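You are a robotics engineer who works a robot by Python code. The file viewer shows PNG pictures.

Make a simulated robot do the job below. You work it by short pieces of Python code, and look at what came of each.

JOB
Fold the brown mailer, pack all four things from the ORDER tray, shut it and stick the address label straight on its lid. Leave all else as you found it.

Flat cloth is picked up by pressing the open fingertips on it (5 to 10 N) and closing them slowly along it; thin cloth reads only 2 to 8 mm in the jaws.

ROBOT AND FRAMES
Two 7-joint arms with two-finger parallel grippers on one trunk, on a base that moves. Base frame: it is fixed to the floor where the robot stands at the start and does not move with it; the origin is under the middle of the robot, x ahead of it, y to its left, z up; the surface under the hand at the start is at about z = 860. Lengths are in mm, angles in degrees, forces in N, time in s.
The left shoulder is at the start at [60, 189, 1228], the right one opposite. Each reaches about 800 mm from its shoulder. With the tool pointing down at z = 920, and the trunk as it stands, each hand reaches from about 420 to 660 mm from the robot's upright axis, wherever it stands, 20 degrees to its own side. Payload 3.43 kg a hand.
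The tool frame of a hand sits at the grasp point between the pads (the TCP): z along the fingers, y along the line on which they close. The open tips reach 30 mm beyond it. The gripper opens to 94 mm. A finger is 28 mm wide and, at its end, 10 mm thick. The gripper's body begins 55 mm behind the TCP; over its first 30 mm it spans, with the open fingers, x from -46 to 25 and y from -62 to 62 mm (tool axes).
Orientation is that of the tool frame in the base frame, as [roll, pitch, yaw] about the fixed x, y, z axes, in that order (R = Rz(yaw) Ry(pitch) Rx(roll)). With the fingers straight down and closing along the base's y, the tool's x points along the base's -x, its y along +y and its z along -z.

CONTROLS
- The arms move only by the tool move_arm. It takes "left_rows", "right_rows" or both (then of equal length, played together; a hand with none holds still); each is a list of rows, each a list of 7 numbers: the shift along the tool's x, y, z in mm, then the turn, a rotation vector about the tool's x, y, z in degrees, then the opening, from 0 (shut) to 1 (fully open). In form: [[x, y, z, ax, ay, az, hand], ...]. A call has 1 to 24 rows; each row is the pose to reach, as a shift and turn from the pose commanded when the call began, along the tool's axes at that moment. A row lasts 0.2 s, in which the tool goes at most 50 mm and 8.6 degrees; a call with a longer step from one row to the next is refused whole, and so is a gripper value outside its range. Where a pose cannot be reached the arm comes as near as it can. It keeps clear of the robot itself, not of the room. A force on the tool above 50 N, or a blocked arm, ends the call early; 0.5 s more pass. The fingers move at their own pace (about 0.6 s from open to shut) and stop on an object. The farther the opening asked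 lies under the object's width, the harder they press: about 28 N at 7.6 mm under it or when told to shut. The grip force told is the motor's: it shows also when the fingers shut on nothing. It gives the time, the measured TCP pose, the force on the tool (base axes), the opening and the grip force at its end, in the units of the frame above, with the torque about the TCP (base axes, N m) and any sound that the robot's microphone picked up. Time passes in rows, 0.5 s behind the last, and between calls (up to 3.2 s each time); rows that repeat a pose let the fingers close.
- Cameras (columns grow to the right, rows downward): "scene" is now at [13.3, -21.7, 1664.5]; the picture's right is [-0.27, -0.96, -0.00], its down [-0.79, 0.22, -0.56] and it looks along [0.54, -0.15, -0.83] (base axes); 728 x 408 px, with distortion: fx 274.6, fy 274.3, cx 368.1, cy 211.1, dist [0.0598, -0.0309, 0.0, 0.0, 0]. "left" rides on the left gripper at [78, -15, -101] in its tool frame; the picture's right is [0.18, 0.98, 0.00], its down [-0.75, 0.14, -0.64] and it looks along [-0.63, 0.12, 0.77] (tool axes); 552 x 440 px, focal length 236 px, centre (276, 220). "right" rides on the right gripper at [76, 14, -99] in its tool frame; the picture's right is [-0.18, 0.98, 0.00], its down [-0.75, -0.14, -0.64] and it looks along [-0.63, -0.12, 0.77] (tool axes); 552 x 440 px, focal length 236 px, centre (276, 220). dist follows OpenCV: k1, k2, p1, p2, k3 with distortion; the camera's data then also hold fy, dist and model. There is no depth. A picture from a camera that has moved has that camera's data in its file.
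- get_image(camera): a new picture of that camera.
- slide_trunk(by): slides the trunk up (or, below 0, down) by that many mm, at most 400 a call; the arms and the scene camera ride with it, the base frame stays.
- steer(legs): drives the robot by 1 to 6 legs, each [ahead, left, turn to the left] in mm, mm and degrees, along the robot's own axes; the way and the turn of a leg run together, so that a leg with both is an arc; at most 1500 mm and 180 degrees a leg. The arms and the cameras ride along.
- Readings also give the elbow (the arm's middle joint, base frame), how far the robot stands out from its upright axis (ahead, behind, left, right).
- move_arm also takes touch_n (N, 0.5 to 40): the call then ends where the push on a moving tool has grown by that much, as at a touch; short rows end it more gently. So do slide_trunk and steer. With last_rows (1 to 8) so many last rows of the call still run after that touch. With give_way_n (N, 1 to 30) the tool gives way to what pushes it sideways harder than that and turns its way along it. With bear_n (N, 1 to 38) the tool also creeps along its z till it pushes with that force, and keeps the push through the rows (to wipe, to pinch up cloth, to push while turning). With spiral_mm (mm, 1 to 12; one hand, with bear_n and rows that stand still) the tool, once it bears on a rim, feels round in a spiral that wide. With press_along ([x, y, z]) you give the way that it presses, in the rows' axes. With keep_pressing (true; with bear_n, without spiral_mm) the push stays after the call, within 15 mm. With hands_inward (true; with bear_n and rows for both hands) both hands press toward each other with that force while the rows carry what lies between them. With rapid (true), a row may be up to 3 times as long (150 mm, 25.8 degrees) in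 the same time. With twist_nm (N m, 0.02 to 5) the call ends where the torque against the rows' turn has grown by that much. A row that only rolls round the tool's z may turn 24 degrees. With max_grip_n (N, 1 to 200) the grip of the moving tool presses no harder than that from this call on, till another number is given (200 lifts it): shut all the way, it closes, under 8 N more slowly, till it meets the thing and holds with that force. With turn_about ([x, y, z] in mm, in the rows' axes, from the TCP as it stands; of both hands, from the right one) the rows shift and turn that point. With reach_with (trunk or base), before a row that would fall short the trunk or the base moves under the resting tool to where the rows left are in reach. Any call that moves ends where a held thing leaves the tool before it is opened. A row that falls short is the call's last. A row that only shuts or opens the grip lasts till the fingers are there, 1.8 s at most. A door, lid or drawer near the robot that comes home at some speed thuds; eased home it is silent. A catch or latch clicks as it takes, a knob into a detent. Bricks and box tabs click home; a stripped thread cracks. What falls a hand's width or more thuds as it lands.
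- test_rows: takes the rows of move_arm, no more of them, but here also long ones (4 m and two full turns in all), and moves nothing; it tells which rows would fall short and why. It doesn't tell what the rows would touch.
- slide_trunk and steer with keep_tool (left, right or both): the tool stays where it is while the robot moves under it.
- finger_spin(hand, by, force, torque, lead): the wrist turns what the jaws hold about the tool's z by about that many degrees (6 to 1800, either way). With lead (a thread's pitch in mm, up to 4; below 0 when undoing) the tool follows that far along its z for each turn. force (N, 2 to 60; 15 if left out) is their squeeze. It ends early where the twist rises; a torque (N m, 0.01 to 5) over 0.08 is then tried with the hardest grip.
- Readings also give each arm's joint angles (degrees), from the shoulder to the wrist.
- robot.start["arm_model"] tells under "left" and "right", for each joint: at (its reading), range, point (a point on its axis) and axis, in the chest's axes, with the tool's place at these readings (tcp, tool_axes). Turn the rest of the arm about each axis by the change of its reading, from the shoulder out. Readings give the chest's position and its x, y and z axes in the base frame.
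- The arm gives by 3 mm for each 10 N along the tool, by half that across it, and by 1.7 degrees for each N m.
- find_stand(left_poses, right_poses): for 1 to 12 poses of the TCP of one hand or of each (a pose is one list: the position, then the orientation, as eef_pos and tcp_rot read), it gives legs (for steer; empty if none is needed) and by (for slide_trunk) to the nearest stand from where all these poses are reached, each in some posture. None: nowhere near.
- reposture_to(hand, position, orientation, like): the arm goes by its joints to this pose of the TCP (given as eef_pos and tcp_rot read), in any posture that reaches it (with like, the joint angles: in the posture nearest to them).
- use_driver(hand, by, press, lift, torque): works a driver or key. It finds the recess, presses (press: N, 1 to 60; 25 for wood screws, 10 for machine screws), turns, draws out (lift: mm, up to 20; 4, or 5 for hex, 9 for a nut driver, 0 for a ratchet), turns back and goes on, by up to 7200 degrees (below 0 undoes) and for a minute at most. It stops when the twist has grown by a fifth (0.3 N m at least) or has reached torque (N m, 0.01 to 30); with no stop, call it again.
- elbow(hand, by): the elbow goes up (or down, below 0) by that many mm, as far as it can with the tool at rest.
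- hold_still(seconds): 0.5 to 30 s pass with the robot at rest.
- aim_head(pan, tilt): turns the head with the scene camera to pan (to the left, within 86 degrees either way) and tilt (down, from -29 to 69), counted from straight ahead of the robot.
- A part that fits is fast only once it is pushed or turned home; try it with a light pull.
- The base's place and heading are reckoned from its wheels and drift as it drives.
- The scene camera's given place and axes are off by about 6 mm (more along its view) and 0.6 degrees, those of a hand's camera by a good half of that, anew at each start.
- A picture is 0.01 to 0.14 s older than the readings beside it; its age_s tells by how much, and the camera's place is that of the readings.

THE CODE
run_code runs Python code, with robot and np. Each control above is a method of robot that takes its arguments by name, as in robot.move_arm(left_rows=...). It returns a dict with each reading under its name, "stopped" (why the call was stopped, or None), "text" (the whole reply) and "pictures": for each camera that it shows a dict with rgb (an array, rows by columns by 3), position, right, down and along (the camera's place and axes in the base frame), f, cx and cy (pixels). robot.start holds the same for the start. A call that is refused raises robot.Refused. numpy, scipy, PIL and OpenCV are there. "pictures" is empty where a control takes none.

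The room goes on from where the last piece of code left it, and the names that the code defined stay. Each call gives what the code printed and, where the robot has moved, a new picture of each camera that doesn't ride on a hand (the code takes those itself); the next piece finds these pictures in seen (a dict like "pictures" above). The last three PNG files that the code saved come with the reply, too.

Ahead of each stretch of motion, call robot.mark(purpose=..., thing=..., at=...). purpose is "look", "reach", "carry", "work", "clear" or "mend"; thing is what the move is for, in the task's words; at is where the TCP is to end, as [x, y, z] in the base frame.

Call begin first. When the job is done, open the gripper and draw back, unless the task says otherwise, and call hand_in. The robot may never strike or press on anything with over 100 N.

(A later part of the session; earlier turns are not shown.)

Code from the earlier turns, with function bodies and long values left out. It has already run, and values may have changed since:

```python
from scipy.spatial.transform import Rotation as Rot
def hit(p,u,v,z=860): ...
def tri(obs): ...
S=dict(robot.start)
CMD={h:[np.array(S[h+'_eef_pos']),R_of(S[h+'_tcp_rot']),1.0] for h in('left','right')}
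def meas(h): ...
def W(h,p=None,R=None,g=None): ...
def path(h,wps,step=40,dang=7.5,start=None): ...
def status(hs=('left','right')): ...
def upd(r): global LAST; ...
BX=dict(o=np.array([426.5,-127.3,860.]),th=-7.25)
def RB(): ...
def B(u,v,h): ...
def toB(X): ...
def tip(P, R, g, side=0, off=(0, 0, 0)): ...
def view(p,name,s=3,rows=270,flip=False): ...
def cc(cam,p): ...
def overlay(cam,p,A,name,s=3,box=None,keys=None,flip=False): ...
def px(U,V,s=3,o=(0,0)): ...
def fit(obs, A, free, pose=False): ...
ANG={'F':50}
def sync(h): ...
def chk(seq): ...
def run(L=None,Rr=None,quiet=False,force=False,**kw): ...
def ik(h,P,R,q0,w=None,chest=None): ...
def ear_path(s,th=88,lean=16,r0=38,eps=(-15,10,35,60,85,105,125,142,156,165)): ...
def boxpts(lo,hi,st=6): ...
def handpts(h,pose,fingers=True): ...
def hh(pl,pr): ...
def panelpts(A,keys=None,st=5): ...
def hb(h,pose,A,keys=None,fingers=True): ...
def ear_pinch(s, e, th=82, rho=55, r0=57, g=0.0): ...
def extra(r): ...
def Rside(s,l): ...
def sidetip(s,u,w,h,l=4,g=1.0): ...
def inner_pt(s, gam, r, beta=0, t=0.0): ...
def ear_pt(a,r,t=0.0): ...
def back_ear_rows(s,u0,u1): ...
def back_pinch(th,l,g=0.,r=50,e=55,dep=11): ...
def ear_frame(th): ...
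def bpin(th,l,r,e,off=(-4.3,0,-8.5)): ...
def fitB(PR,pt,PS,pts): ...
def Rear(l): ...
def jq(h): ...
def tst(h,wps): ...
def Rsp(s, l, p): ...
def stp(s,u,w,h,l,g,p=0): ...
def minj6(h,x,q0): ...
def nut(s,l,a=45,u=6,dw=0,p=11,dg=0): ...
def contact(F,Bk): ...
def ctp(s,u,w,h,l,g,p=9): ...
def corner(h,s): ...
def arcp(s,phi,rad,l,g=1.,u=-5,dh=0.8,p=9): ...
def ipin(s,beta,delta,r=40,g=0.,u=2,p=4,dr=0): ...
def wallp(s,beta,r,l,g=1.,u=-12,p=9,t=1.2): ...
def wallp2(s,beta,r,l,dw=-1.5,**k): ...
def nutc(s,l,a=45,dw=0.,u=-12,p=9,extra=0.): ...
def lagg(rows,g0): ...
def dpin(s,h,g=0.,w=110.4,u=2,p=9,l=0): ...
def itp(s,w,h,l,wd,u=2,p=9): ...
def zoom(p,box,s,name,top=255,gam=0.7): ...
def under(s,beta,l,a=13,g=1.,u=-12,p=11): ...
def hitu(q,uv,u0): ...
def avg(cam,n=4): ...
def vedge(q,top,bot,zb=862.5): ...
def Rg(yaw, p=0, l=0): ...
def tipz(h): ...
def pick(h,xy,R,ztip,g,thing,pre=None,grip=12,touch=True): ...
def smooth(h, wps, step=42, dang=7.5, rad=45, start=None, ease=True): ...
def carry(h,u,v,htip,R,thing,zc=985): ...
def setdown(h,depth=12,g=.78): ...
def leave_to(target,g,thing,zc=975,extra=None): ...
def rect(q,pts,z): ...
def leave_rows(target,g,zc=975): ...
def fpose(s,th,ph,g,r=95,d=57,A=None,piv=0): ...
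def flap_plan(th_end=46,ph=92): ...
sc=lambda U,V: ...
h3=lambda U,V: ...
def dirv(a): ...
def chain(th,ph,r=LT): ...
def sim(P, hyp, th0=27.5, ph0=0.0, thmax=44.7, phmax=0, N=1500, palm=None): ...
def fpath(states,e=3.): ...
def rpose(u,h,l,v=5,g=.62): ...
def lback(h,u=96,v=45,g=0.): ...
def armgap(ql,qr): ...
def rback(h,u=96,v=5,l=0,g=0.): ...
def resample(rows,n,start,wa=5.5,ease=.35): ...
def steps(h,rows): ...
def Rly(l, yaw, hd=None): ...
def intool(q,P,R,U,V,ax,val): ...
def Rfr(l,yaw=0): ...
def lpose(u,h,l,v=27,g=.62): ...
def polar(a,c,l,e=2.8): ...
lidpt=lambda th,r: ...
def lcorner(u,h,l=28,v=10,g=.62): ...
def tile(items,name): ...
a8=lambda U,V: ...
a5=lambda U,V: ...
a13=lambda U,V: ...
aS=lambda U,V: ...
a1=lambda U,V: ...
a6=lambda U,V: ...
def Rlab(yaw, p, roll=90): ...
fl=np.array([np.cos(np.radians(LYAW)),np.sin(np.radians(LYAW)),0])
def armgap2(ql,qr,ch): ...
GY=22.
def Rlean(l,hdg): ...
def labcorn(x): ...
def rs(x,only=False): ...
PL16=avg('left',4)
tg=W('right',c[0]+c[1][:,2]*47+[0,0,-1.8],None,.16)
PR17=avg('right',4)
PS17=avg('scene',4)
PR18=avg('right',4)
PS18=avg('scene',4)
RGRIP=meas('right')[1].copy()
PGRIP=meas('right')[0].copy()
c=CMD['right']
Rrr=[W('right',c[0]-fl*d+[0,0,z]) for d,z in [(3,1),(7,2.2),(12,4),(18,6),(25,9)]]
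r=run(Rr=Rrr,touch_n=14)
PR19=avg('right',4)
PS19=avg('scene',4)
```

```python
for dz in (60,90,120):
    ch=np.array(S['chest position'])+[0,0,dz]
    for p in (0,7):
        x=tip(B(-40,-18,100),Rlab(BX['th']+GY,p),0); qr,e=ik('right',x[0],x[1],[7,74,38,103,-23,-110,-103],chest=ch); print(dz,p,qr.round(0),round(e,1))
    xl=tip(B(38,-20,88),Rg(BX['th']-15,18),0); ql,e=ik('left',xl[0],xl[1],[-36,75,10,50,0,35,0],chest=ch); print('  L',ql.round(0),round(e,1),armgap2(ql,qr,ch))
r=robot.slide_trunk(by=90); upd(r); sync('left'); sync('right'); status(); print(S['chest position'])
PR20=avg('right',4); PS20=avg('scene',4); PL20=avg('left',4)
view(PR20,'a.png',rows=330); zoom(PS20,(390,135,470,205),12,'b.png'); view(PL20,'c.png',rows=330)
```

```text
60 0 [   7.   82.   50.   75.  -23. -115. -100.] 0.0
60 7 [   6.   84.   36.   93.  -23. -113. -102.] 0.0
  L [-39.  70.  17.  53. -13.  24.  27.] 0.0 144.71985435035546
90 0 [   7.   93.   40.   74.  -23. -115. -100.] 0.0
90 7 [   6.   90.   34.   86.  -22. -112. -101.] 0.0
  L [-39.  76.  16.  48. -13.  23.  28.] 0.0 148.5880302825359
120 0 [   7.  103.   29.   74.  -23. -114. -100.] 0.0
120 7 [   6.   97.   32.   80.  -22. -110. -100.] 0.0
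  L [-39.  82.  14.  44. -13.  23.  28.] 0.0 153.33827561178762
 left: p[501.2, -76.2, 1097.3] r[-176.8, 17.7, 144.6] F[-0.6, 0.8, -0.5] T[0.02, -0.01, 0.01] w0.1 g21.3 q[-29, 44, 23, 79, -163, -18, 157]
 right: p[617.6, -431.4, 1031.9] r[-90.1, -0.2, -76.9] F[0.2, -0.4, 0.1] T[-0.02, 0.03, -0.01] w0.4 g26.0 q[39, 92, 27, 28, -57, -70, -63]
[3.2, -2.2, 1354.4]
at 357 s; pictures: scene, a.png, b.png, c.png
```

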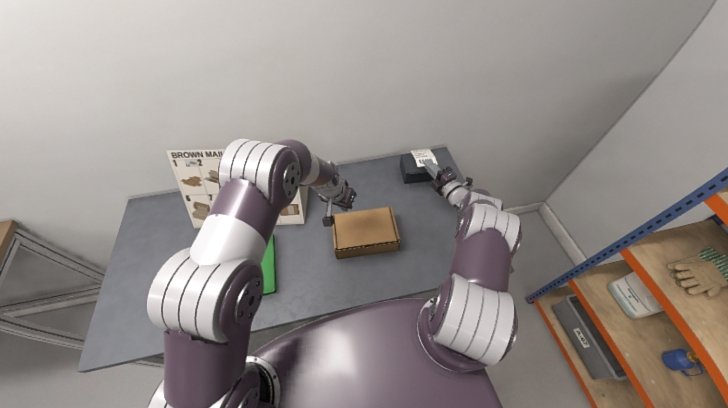

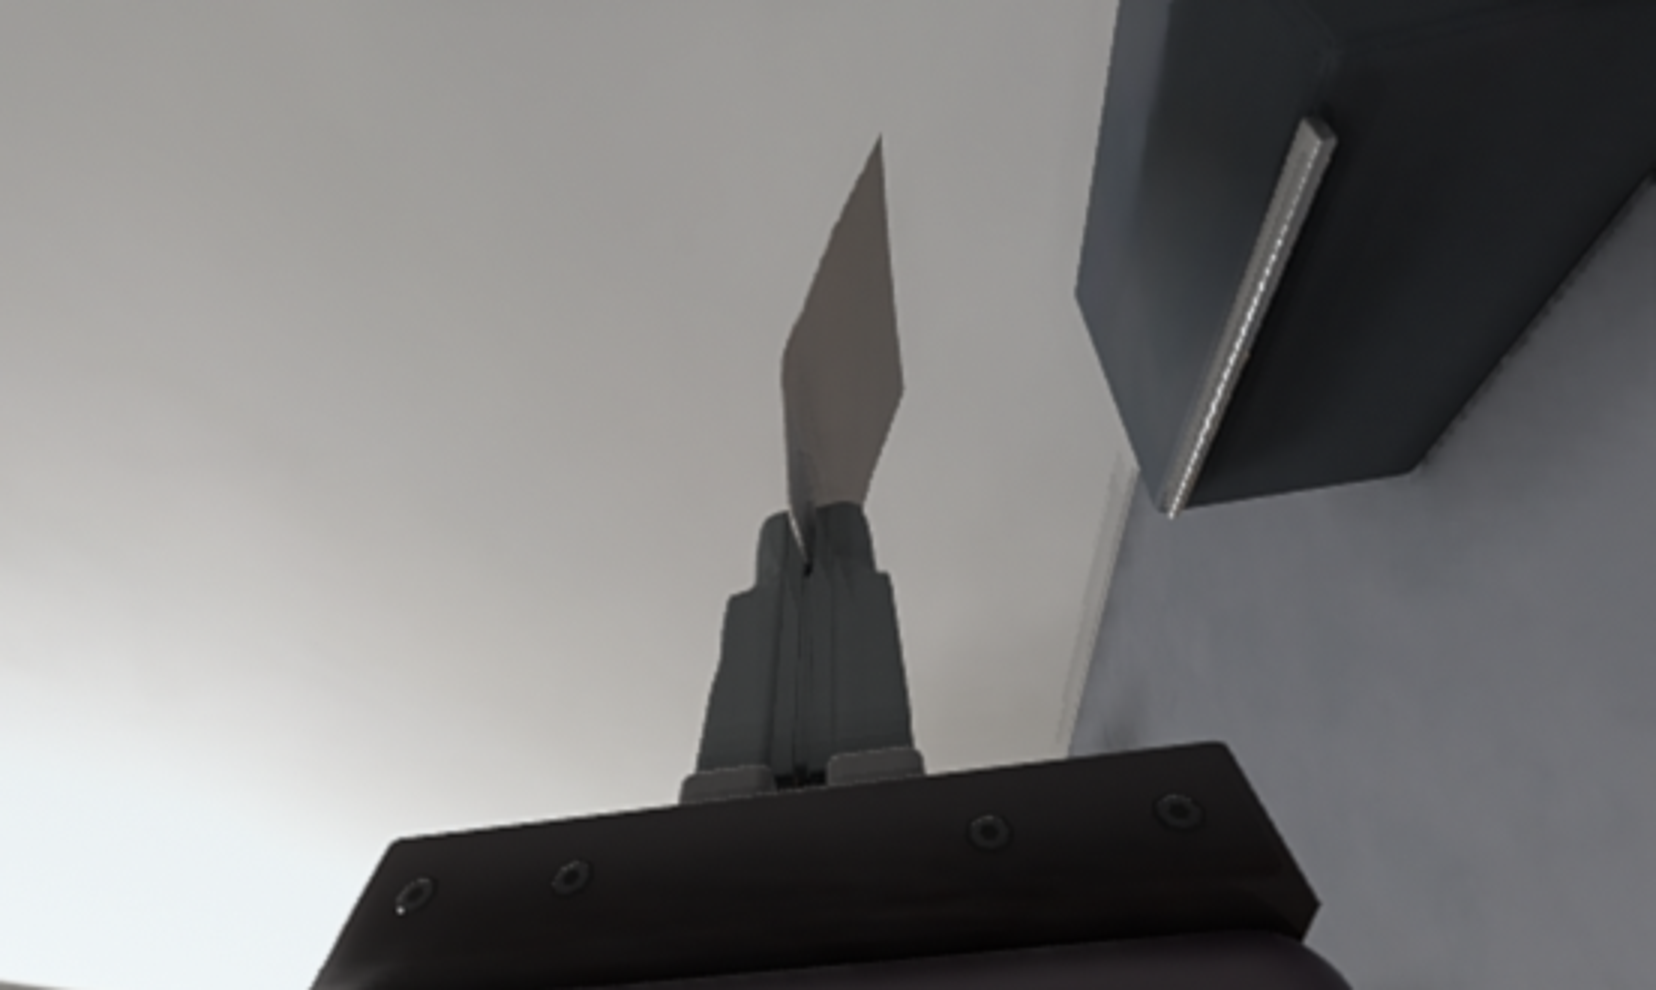

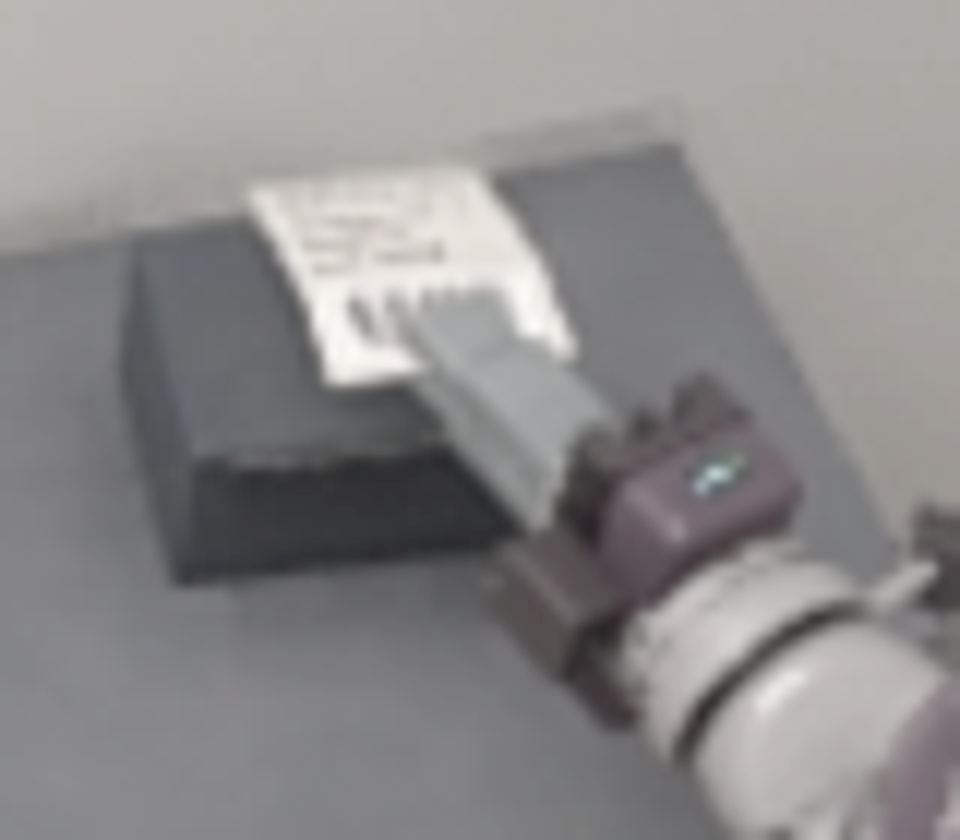

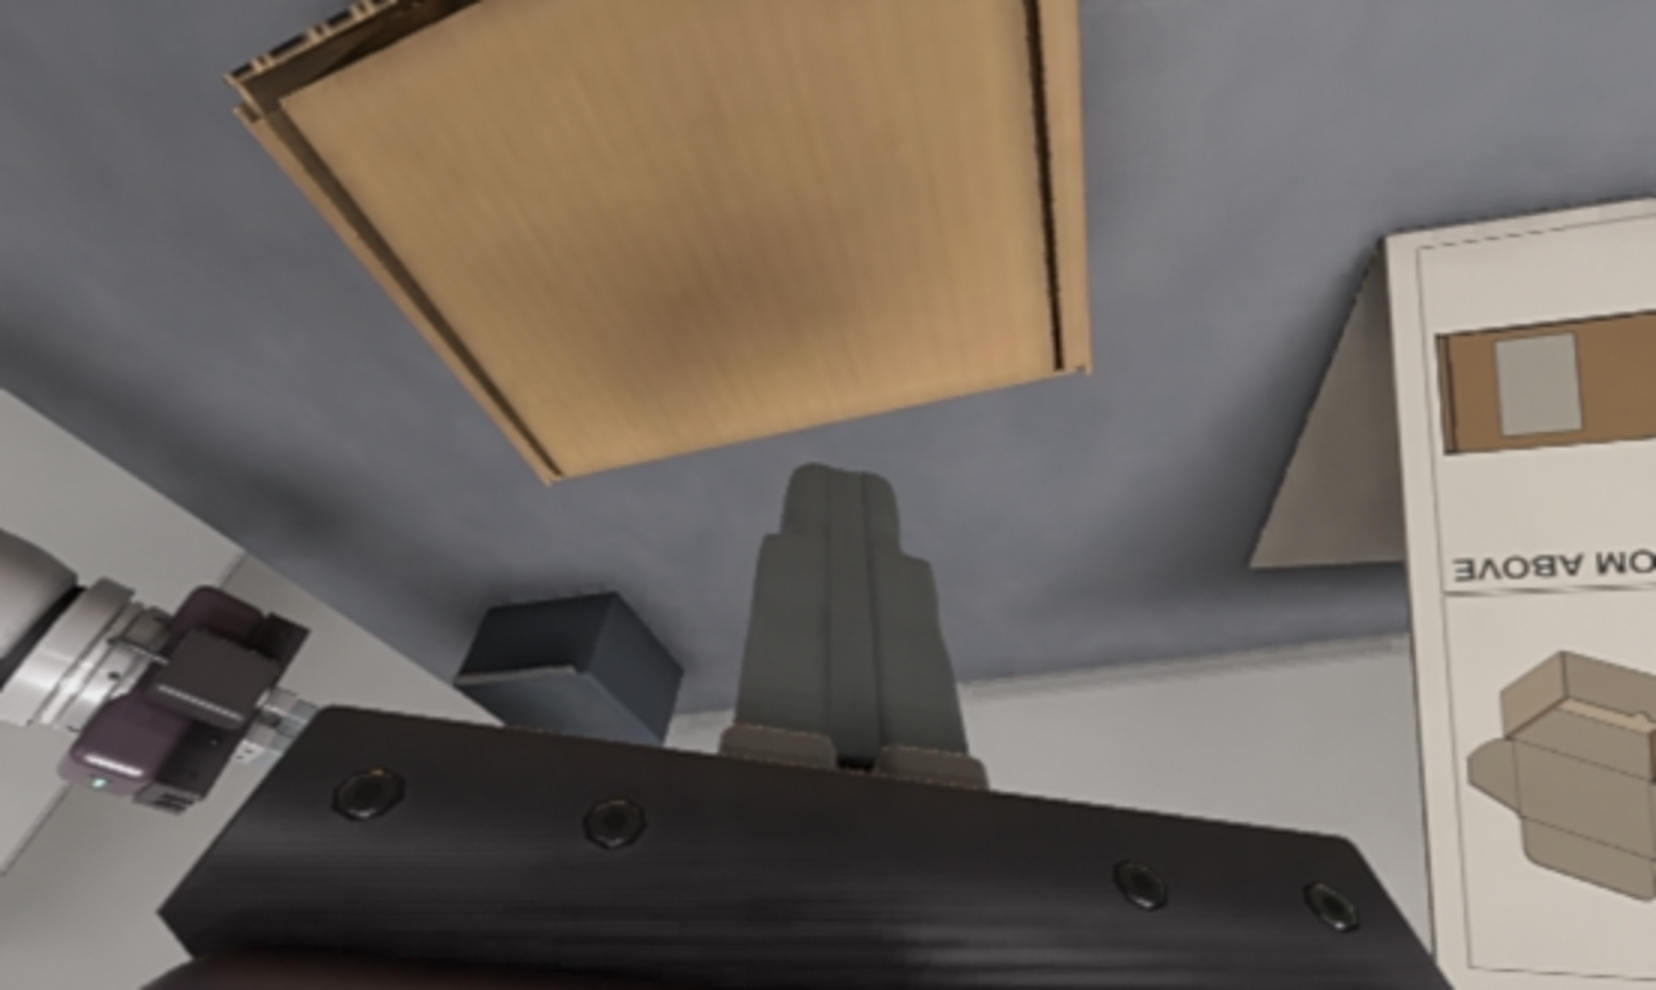

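```python
qR=cc('right',PR20); qS=cc('scene',PS20); P_,R_=meas('right'); s12=lambda U,V:(qS,*px(U,V,12,(390,135)))
for k,o in {'BR':[(qR,*px(882,133)),s12(478,166)],'BL':[(qR,*px(904,388)),s12(248,187)]}.items():
    X,rs_=tri(o); print(k,X.round(1),(R_.T@(X-P_)).round(1),np.round(rs_,1).tolist())
for k,p in {'FL':(327,387),'FR':(577,356)}.items():
    X=hit(*s12(*p),P_[2]); print(k,X.round(1),(R_.T@(X-P_)).round(1))
Cn=labcorn([655.5,-427,934,-8.6,116,76]); print({k:(RGRIP.T@(v-PGRIP)).round(1) for k,v in Cn.items()})
A2=dict(ANG)
obs=[('left',PL20,'lid',(293,-102,0),h3(281,98)),('left',PL20,'oR',(72.5,-196.3,0),h3(550,485)),('left',PL20,'oL',(72.5,196.3,0),h3(1091,374)),('left',PL20,'oR',(-72.5,-196.3,0),h3(234,109)),('left',PL20,'F',(-153.4,-109.5),h3(227,76)),
     ('left',PL16,'lid',(293,-102,0),h3(211,152)),('left',PL16,'oR',(72.5,-196.3,0),h3(521,542)),('left',PL16,'oL',(72.5,196.3,0),h3(1099,441)),('left',PL16,'oR',(-72.5,-196.3,0),h3(160,163)),('left',PL16,'F',(-153.4,-109.5),h3(150,131)),
     ('left',PL20,'lid',(154.4,-102,0),h3(564,474)),('left',PL20,'lid',(154.4,102,0),h3(1054,371))]
fit(obs,A2,['F','B'],pose=True); ANG.update(A2)
overlay('left',PL20,ANG,'a.png',s=3,box=(0,0,552,300),keys=['lid','F','sL','sR']); overlay('scene',PS20,ANG,'b.png',s=12,box=(320,190,420,270),keys=['lid','F','sL','sR'])
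```

```text
BR [ 728.4 -478.4 1004.9] [70.8 27.1 97.3] [[-0.4, -0.4], [-0.1, 0.1]]
BL [ 743.3 -403.1 1004.5] [  0.8  27.2 128.9] [[0.5, 0.4], [0.1, -0.1]]
FL [ 629.  -381.3 1031.9] [-46.2  -0.2  22.4]
FR [ 618.3 -459.3 1031.9] [27.3  0.1 -5.7]
{'FL': array([-42.5,  -0.1,  28.2]), 'FR': array([28. , -0.2, -0.1]), 'BL': array([  0.7,   0.7, 135.8]), 'BR': array([ 71.3,   0.7, 107.5])}
{'F': 84.9, 'B': 91.2} pose [ 489.7 -137.2  860. ] -7.77 res [ 0.3 -0.9 -1.2 -0.6 -0.3 -1.6 -1.  -1.5 -0.8 -1.   2.4  1.1 -0.3  0.3 -1.4 -0.1  0.7  0.9  1.1  0.6 -0.3  0.1 -0.1 -0.4]
at 357 s; pictures: a.png, b.png
```

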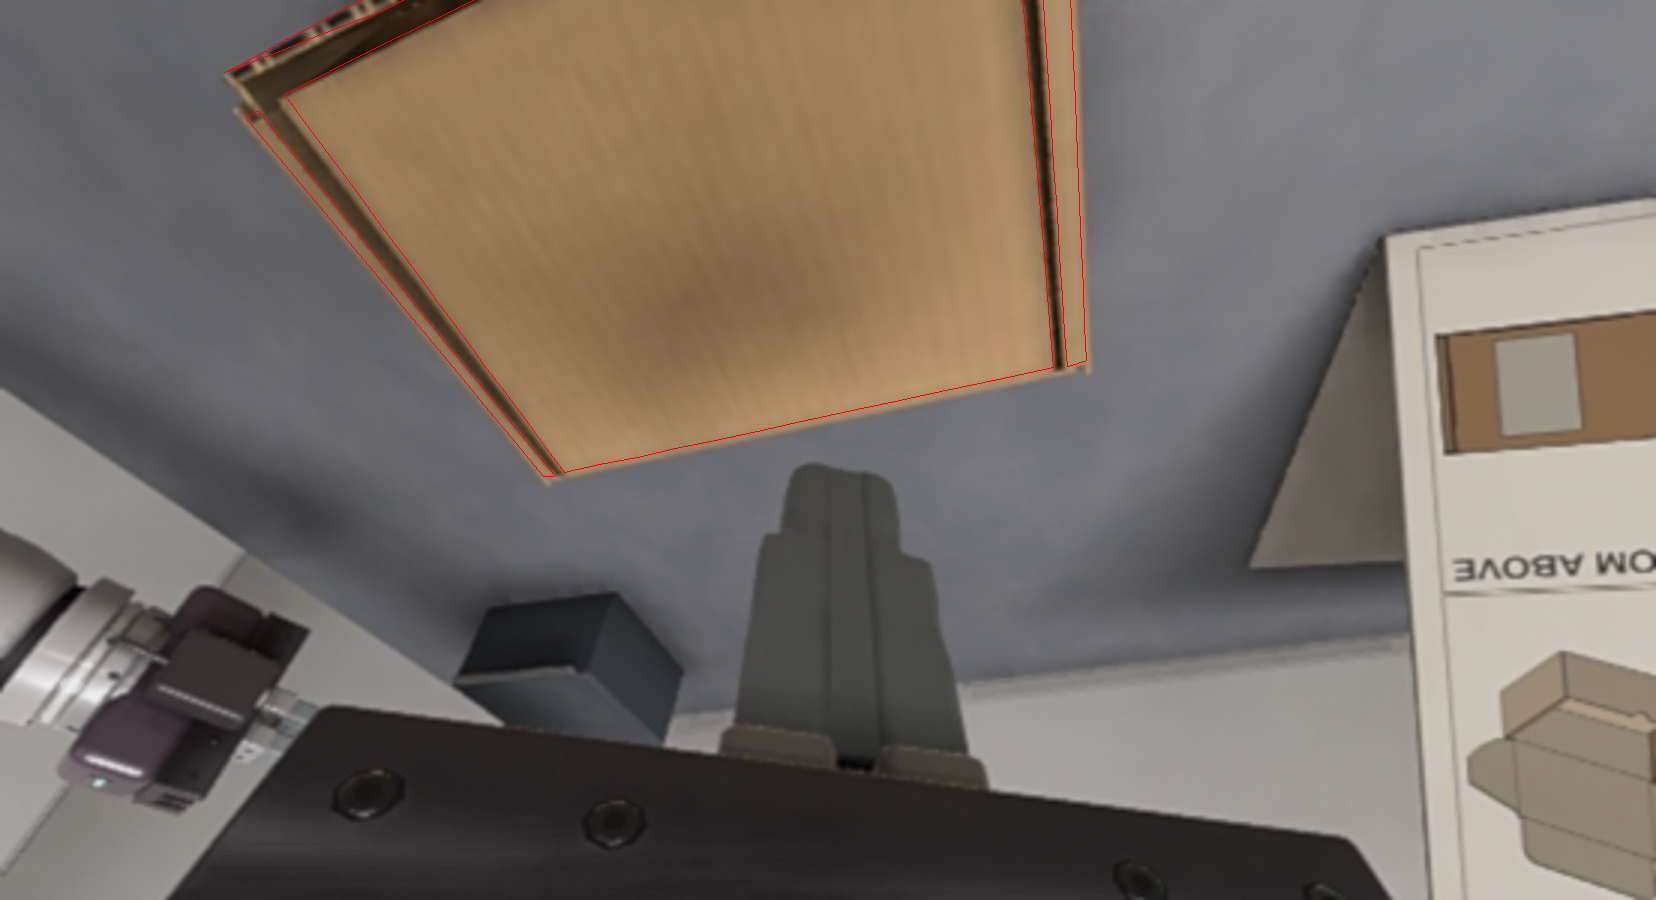

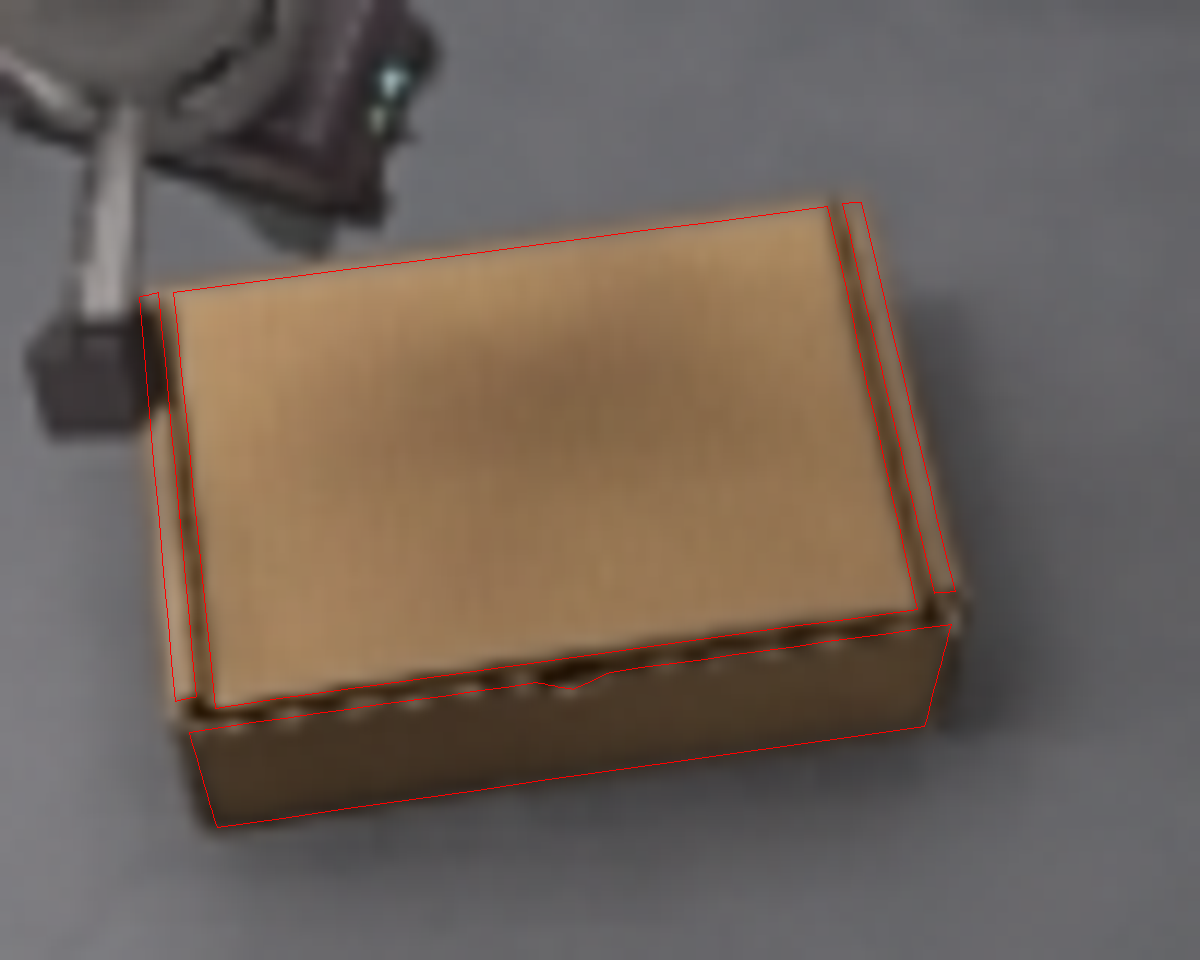

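```python
ANG.update(B=90,lid=90.7)
LO=np.array([-7.7,0,13.]); LA=23.
def labpose(uF,vF,hF,p,g=0.,dy=0.):
    R0=Rlab(BX['th']+LA+dy,0); ax=RB()[:,1]; R=Rot.from_rotvec(ax*np.radians(p)).as_matrix()@R0
    return [B(uF,vF,hF)-R@LO,R,g]
HV=labpose(-48.5,-20,136,5); print(toB(HV[0]+HV[1]@[35.8,27.1,113.1]).round(1))
mid=labpose(-40,-110,165,3)
Rrr=smooth('right',[mid,labpose(-48,-25,158,5),HV],rad=45,step=26)
print(len(Rrr),[int(toB(x[0]+x[1]@[35.8,27.1,113.1])[2]) for x in Rrr],[int(hh(CMD['left'],x)) for x in Rrr])
print(tst('right',[mid,HV,labpose(-52,-20,115,6),labpose(-55,-20,100,7),labpose(-90,-35,102,7,.08)]))
robot.mark(purpose='carry',thing='address label',at=list(map(float,labpose(-55,-20,100,7)[0])))
r=run(Rr=Rrr)
PR21=avg('right',4); PS21=avg('scene',6); PL21=avg('left',6)
overlay('left',PL21,ANG,'a.png',s=3,box=(0,0,552,300),keys=['lid','F','sL','sR']); zoom(PS21,(320,190,420,280),12,'b.png',gam=1); view(PR21,'c.png',rows=300)
```

```text
[ 57.9 -20.9  99.5]
15 [144, 142, 141, 140, 139, 137, 136, 135, 134, 132, 130, 127, 123, 111, 99] [267, 247, 229, 212, 197, 184, 174, 167, 161, 152, 137, 118, 98, 84, 90]
every row is in reach
 right: p[428.8, -162.3, 997.2] r[-94.3, 1.8, -74.9] F[-0.7, 0.2, -0.4] T[0.01, 0.02, -0.01] w0.4 g26.5 q[8, 64, 74, 60, -24, -102, -96]
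at 361 s; pictures: scene, a.png, b.png, c.png
```

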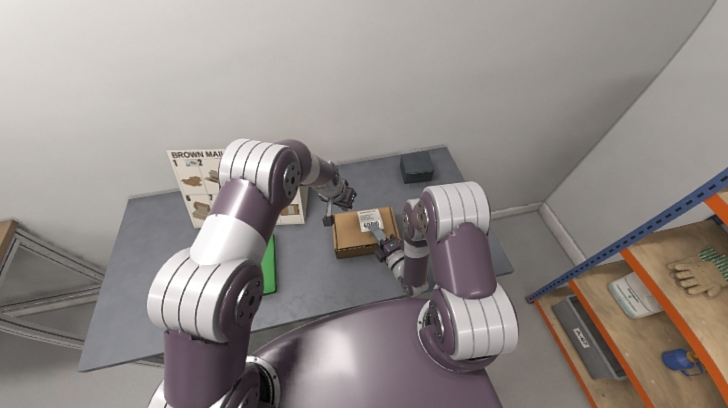

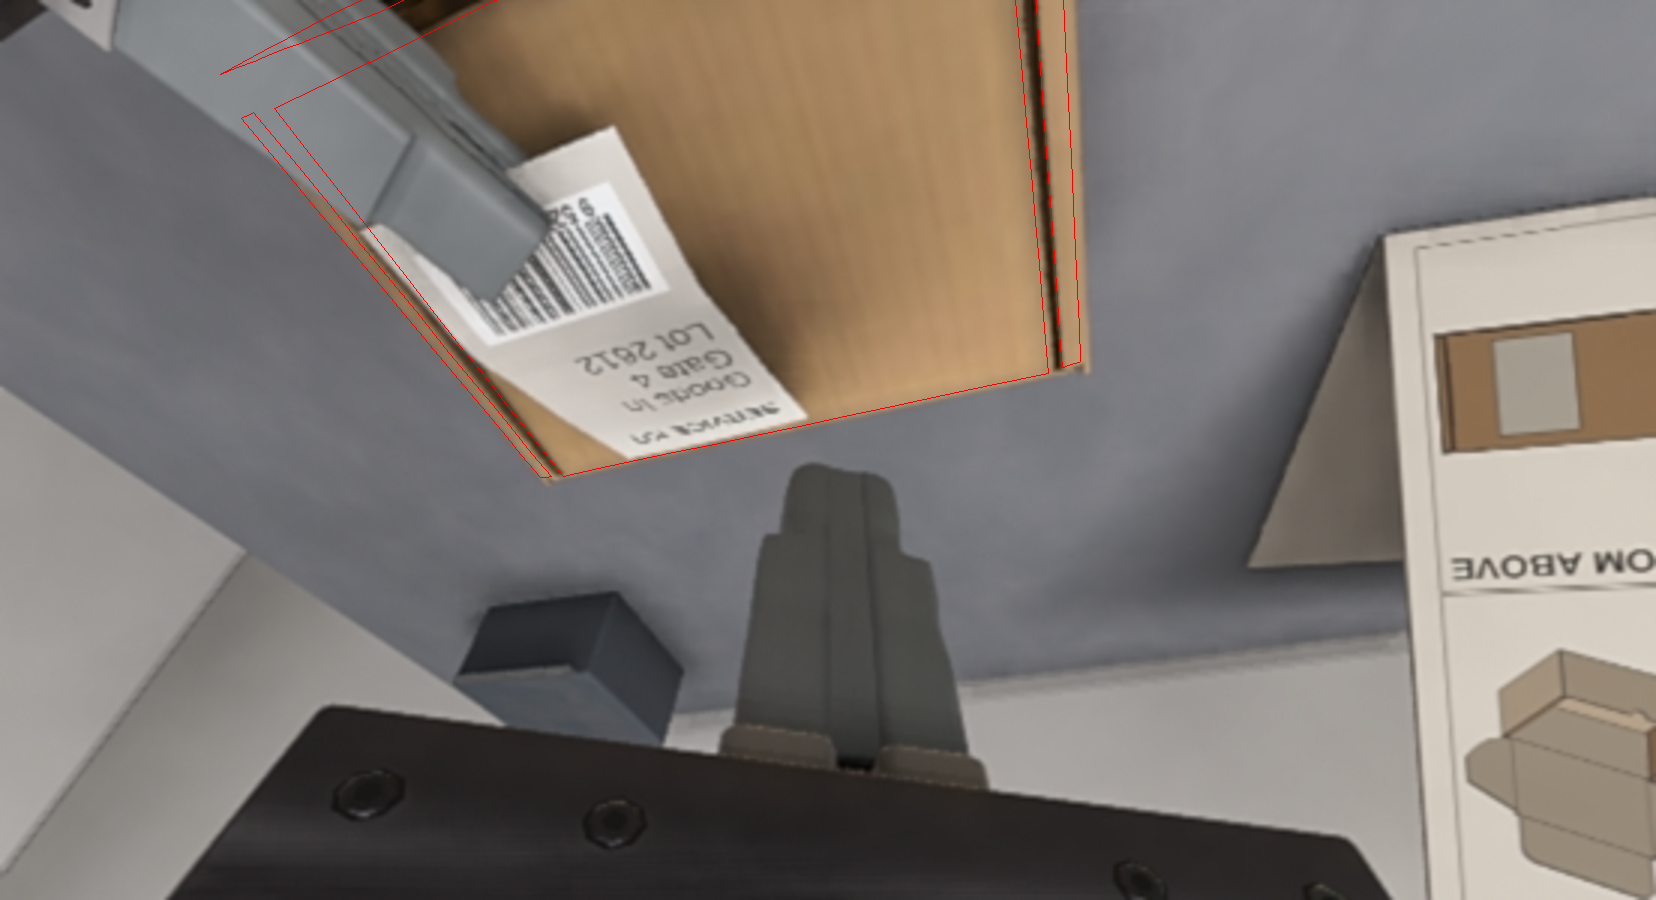

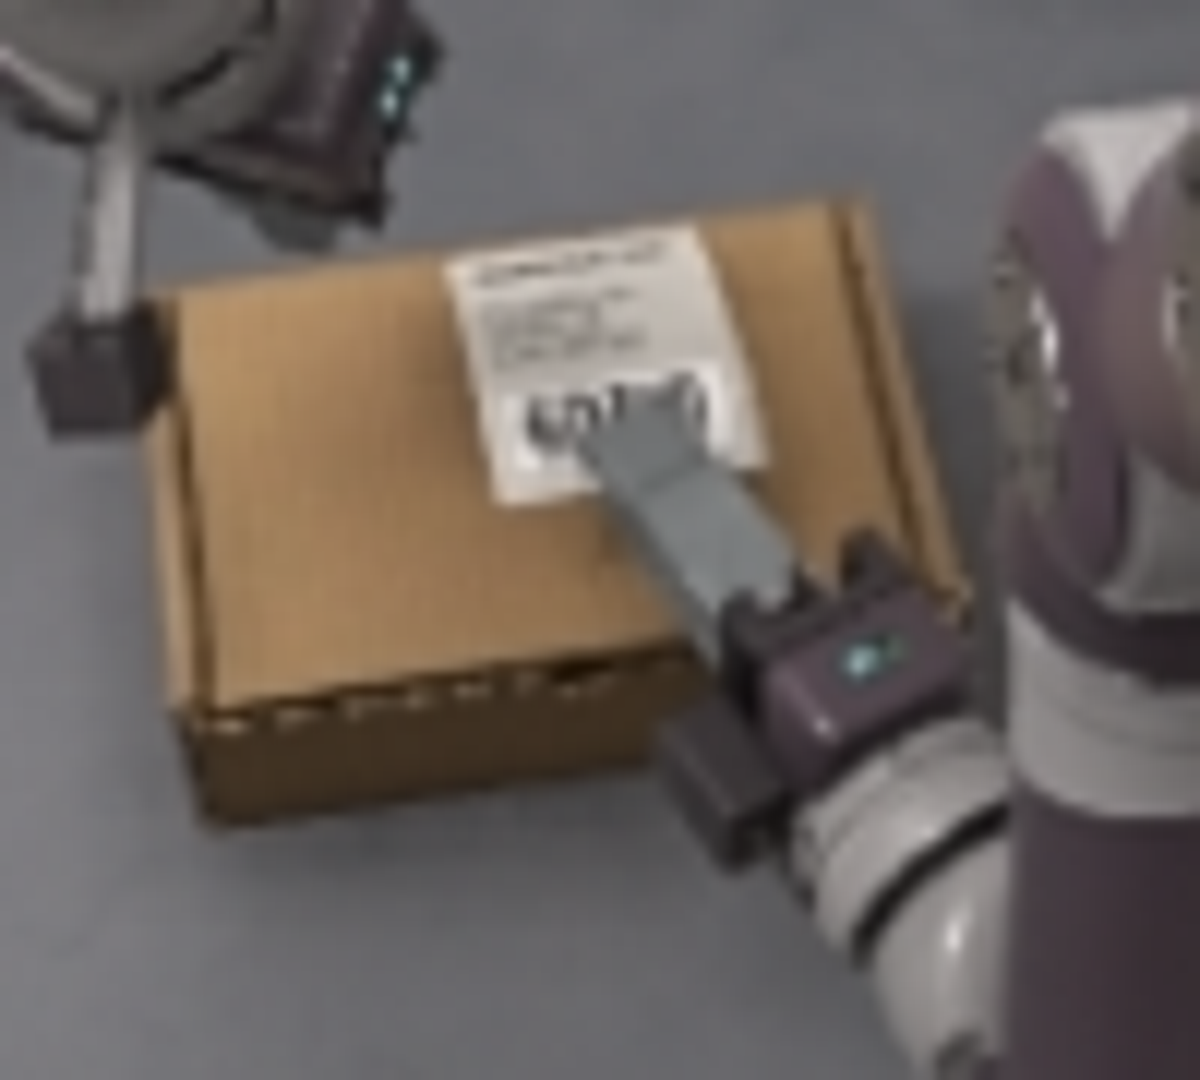

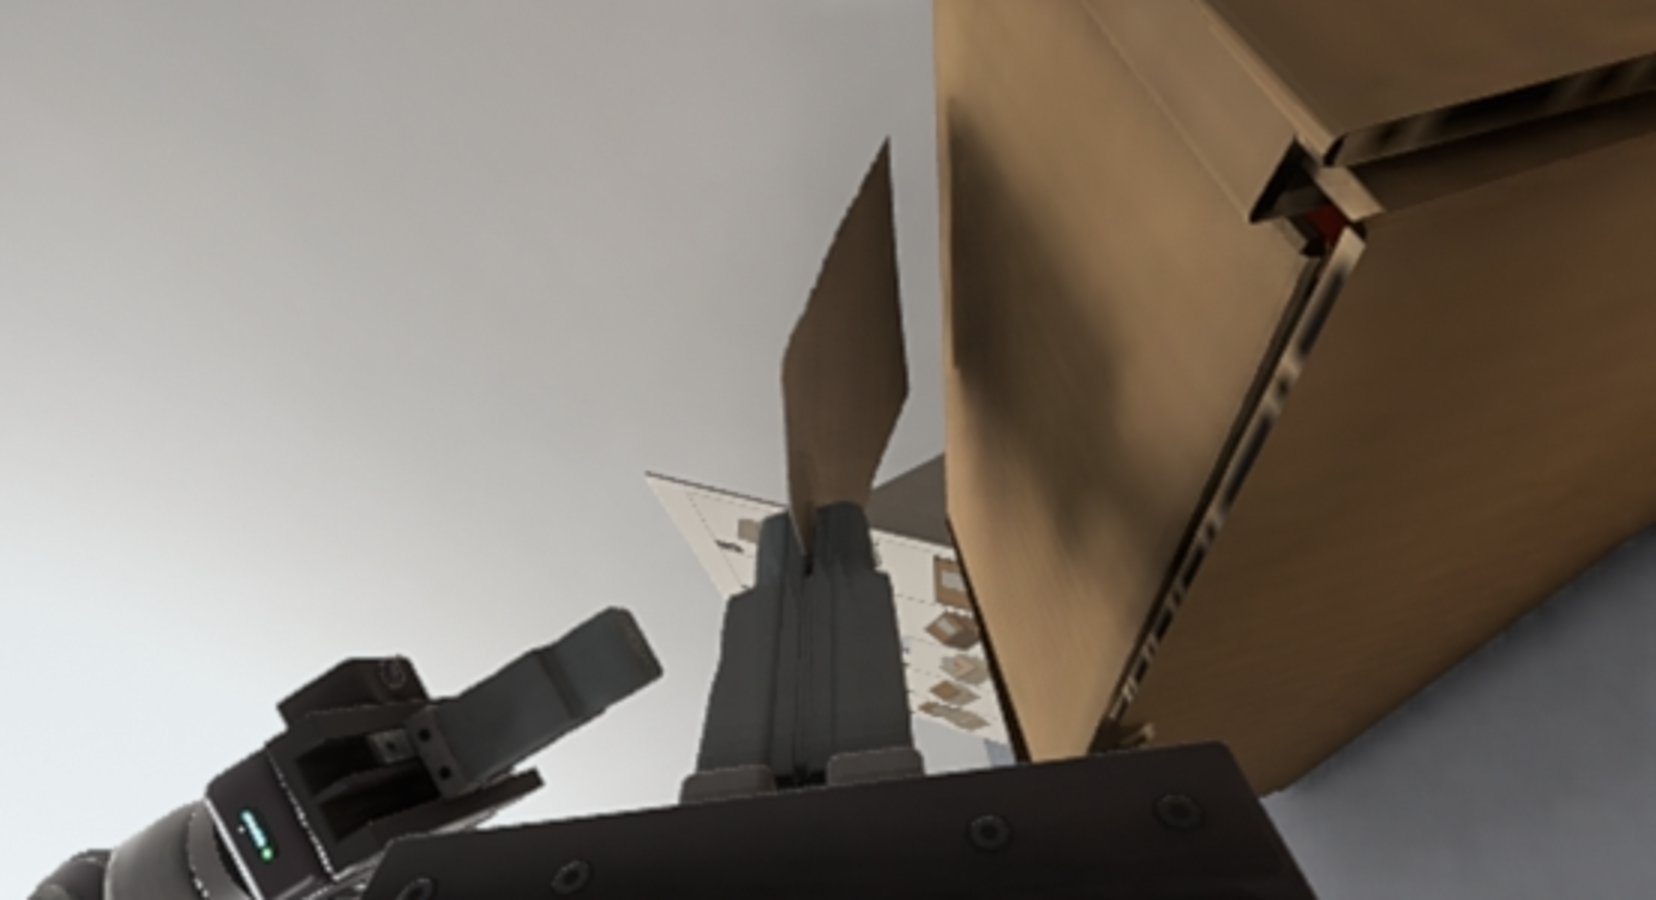

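```python
from scipy.ndimage import map_coordinates
def edgepts(p,a,b,n=25,w=3.,chan=2,sign=None,trim=.1):
    img=p['rgb'][...,chan].astype(float) if isinstance(chan,int) else chan(p['rgb'].astype(float)); a=np.array(a,float); b=np.array(b,float); d=(b-a)/np.linalg.norm(b-a); nn=np.array([-d[1],d[0]]); out=[]
    s=np.linspace(-w,w,int(w*10)+1)
    for t in np.linspace(trim,1-trim,n):
        c=a+(b-a)*t; v=np.mean([map_coordinates(img,(c[1]+s*nn[1]+k*d[1],c[0]+s*nn[0]+k*d[0]),order=1) for k in(-1,0,1)],0); g=np.gradient(v)
        g=np.abs(g) if sign is None else np.maximum(g*sign,0); g=np.maximum(g-.4*g.max(),0); out.append(c+nn*(s*g).sum()/g.sum())
    return np.array(out)
def lineB(cam,p,a,b,h,**kw):
    q=cc(cam,p); E=edgepts(p,a,b,**kw); X=np.array([toB(hit(q,u,v,860+h)) for u,v in E]); c=X.mean(0); d=np.linalg.svd(X[:,:2]-c[:2])[2][0]
    an=(np.degrees(np.arctan2(d[1],d[0]))+45)%90-45; rms=np.std((X[:,:2]-c[:2])@[-d[1],d[0]]); return c.round(1),round(an,2),round(rms,2)
qL=cc('left',PL21); qR=cc('right',PR21); qS=cc('scene',PS21); s12=lambda U,V:(qS,*px(U,V,12,(320,190)))
for k,o in {'BR':[(qR,*px(889,136)),(qL,*px(628,458)),s12(694,224)],'BL':[(qR,*px(909,390)),(qL,*px(808,417)),s12(443,265)],'FL':[(qL,*px(614,126)),s12(497,506)],'FR':[(qL,*px(361,232)),s12(770,466)]}.items():
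    X,rs_=tri(o); print(k,toB(X).round(1),np.round(rs_,1).tolist())
warm=lambda im:im[...,0]-im[...,2]
print('lid rear L',lineB('left',PL21,px(830,421),px(1050,375),85.5,chan=0))
print('lid rear all',lineB('left',PL20,px(570,476),px(1050,374),85.5,chan=0))
print('lid left',lineB('left',PL21,px(1025,10),px(1055,365),85,chan=0,w=2,sign=1),lineB('left',PL21,px(1025,10),px(1055,365),85,chan=0,w=2,sign=-1))
print('lid right',lineB('left',PL20,px(290,112),px(560,470),85,chan=0,w=2,sign=-1))
print('lid front',lineB('left',PL20,px(315,84),px(475,5),84,chan=0,w=2))
print('label far',lineB('left',PL21,px(628,458),px(808,417),98,chan=2,w=2))
print('label front',lineB('left',PL21,px(515,168),px(614,126),136,chan=2,w=2))
print('label left1',lineB('left',PL21,px(614,126),px(660,212),135,chan=2,w=2))
print('barcode',lineB('left',PL21,px(497,346),px(668,287),130,chan=2,w=2))
```

```text
BR [ 59.7 -57.2  98.2] [[-0.3, -0.4], [0.1, 0.1], [-0.0, 0.1]]
BL [58.5 19.3 98.2] [[0.7, 1.1], [0.1, -0.1], [0.2, -0.3]]
FL [-46.8  16.4 132. ] [[0.2, -1.1], [0.1, -0.2]]
FR [-45.9 -60.5 132.4] [[-0.2, -1.2], [0.1, -0.2]]
lid rear L (array([71.4, 63.7, 85.5]), np.float64(-0.34), np.float64(0.07))
lid rear all (array([71.4,  9.4, 85.5]), np.float64(-0.15), np.float64(0.07))
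code194:7: RuntimeWarning: invalid value encountered in divide
  g=np.abs(g) if sign is None else np.maximum(g*sign,0); g=np.maximum(g-.4*g.max(),0); out.append(c+nn*(s*g).sum()/g.sum())
Traceback (most recent call last):
  File "code194", line 18, in <module>
    print('lid left',lineB('left',PL21,px(1025,10),px(1055,365),85,chan=0,w=2,sign=1),lineB('left',PL21,px(1025,10),px(1055,365),85,chan=0,w=2,sign=-1))
                                                                                      ~~~~~^^^^^^^^^^^^^^^^^^^^^^^^^^^^^^^^^^^^^^^^^^^^^^^^^^^^^^^^^^^^
  File "code194", line 10, in lineB
    q=cc(cam,p); E=edgepts(p,a,b,**kw); X=np.array([toB(hit(q,u,v,860+h)) for u,v in E]); c=X.mean(0); d=np.linalg.svd(X[:,:2]-c[:2])[2][0]
                                                                                                         ~~~~~~~~~~~~~^^^^^^^^^^^^^^^
numpy.linalg.LinAlgError: SVD did not converge
at 361 s; pictures: none, as the robot has not moved
```

```python
def tryl(n,*a,**k):
    try: print(n,lineB(*a,**k))
    except Exception as e: print(n,'failed')
tryl('lid left','left',PL21,px(1022,10),px(1053,365),85,chan=0,w=2,sign=1)
tryl('lid right','left',PL20,px(290,112),px(560,470),85,chan=0,w=1.5)
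tryl('lid front','left',PL20,px(315,84),px(475,5),84,chan=0,w=2)
tryl('label far','left',PL21,px(628,458),px(808,417),98.2,chan=2,w=2)
tryl('label front','left',PL21,px(515,168),px(614,126),133,chan=2,w=2)
tryl('label left1','left',PL21,px(614,126),px(660,212),132,chan=2,w=2)
tryl('barcode','left',PL21,px(497,346),px(668,287),127,chan=2,w=2)
tryl('scene lid rear','scene',PS20,px(200,288,12,(320,190)),px(820,200,12,(320,190)),85.5,chan=warm,w=2)
tryl('scene lid front','scene',PS20,px(230,706,12,(320,190)),px(900,606,12,(320,190)),84,chan=0,w=1.2)
```

```text
lid left (array([ 13.3, 103.6,  85. ]), np.float64(0.26), np.float64(0.1))
lid right (array([  -9.8, -100.4,   85. ]), np.float64(-1.49), np.float64(0.07))
lid front (array([-69. , -55.7,  84. ]), np.float64(-0.19), np.float64(0.05))
label far (array([ 59.7, -17.8,  98.2]), np.float64(0.74), np.float64(0.14))
label front (array([-46.6,   3. , 133. ]), np.float64(0.75), np.float64(0.04))
label left1 (array([-37.4,  16.4, 132. ]), np.float64(3.36), np.float64(0.04))
barcode (array([ -8.4, -21.2, 127. ]), np.float64(1.89), np.float64(0.24))
scene lid rear (array([70.7, -2.4, 85.5]), np.float64(0.08), np.float64(0.19))
scene lid front (array([-71.2,   1.3,  84. ]), np.float64(0.04), np.float64(0.49))
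at 361 s; pictures: none, as the robot has not moved
```

```python
def lpress(u,v,h,yaw=-50,p=22,g=0.): return tip(B(u,v,h),Rg(BX['th']+yaw,p),g,off=(12,0,0))
seqR=[(-48.5,-17.6,134,5,-.9),(-48.6,-17,130,5,-1.2),(-48.9,-17,126,5,-1.2),(-49.7,-17,122,5.1,-1.2),(-51,-17,117.5,5.3,-1.2),(-52.4,-17,113,5.5,-1.2),(-53.6,-17,109,5.7,-1.2),(-54.5,-17,105.5,5.9,-1.2),(-55.1,-17,102.5,6,-1.2),(-55.3,-17,101,6,-1.2)]
Rrr=[labpose(u,v,h,p,0.,dy) for u,v,h,p,dy in seqR]
Lr=resample(smooth('left',[lpress(40,-5,160),lpress(45,-18,108)],step=4,dang=1,ease=False,rad=30),len(Rrr),CMD['left'],ease=.6)
print(chk({'left':Lr+[lpress(45,-18,82)],'right':Rrr+[Rrr[-1]]}),steps('left',Lr),[int(hh(a,b)) for a,b in zip(Lr,Rrr)])
robot.mark(purpose='carry',thing='address label',at=list(map(float,Rrr[-1][0])))
r=run(L=Lr,Rr=Rrr)
PR22=avg('right',4); PS22=avg('scene',6); PL22=avg('left',6)
view(PL22,'a.png',rows=300); zoom(PS22,(320,190,420,280),12,'b.png',gam=1); view(PR22,'c.png',rows=300)
```

```text
every row is in reach (np.float64(3.8), 20) [85, 81, 77, 74, 74, 73, 69, 65, 60, 58]
 left: p[531.4, -160.5, 1000.2] r[180.0, 21.9, 122.4] F[-0.8, -0.3, 0.2] T[-0.01, -0.01, 0.0] w0.1 g22.0 q[-34, 72, 16, 51, -156, -22, 135]
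 right: p[422.4, -158.3, 962.5] r[-95.5, 2.1, -75.9] F[0.0, 0.4, 0.8] T[-0.03, -0.01, 0.01] w0.4 g26.6 q[6, 73, 71, 54, -21, -102, -94]
at 363 s; pictures: scene, a.png, b.png, c.png
```

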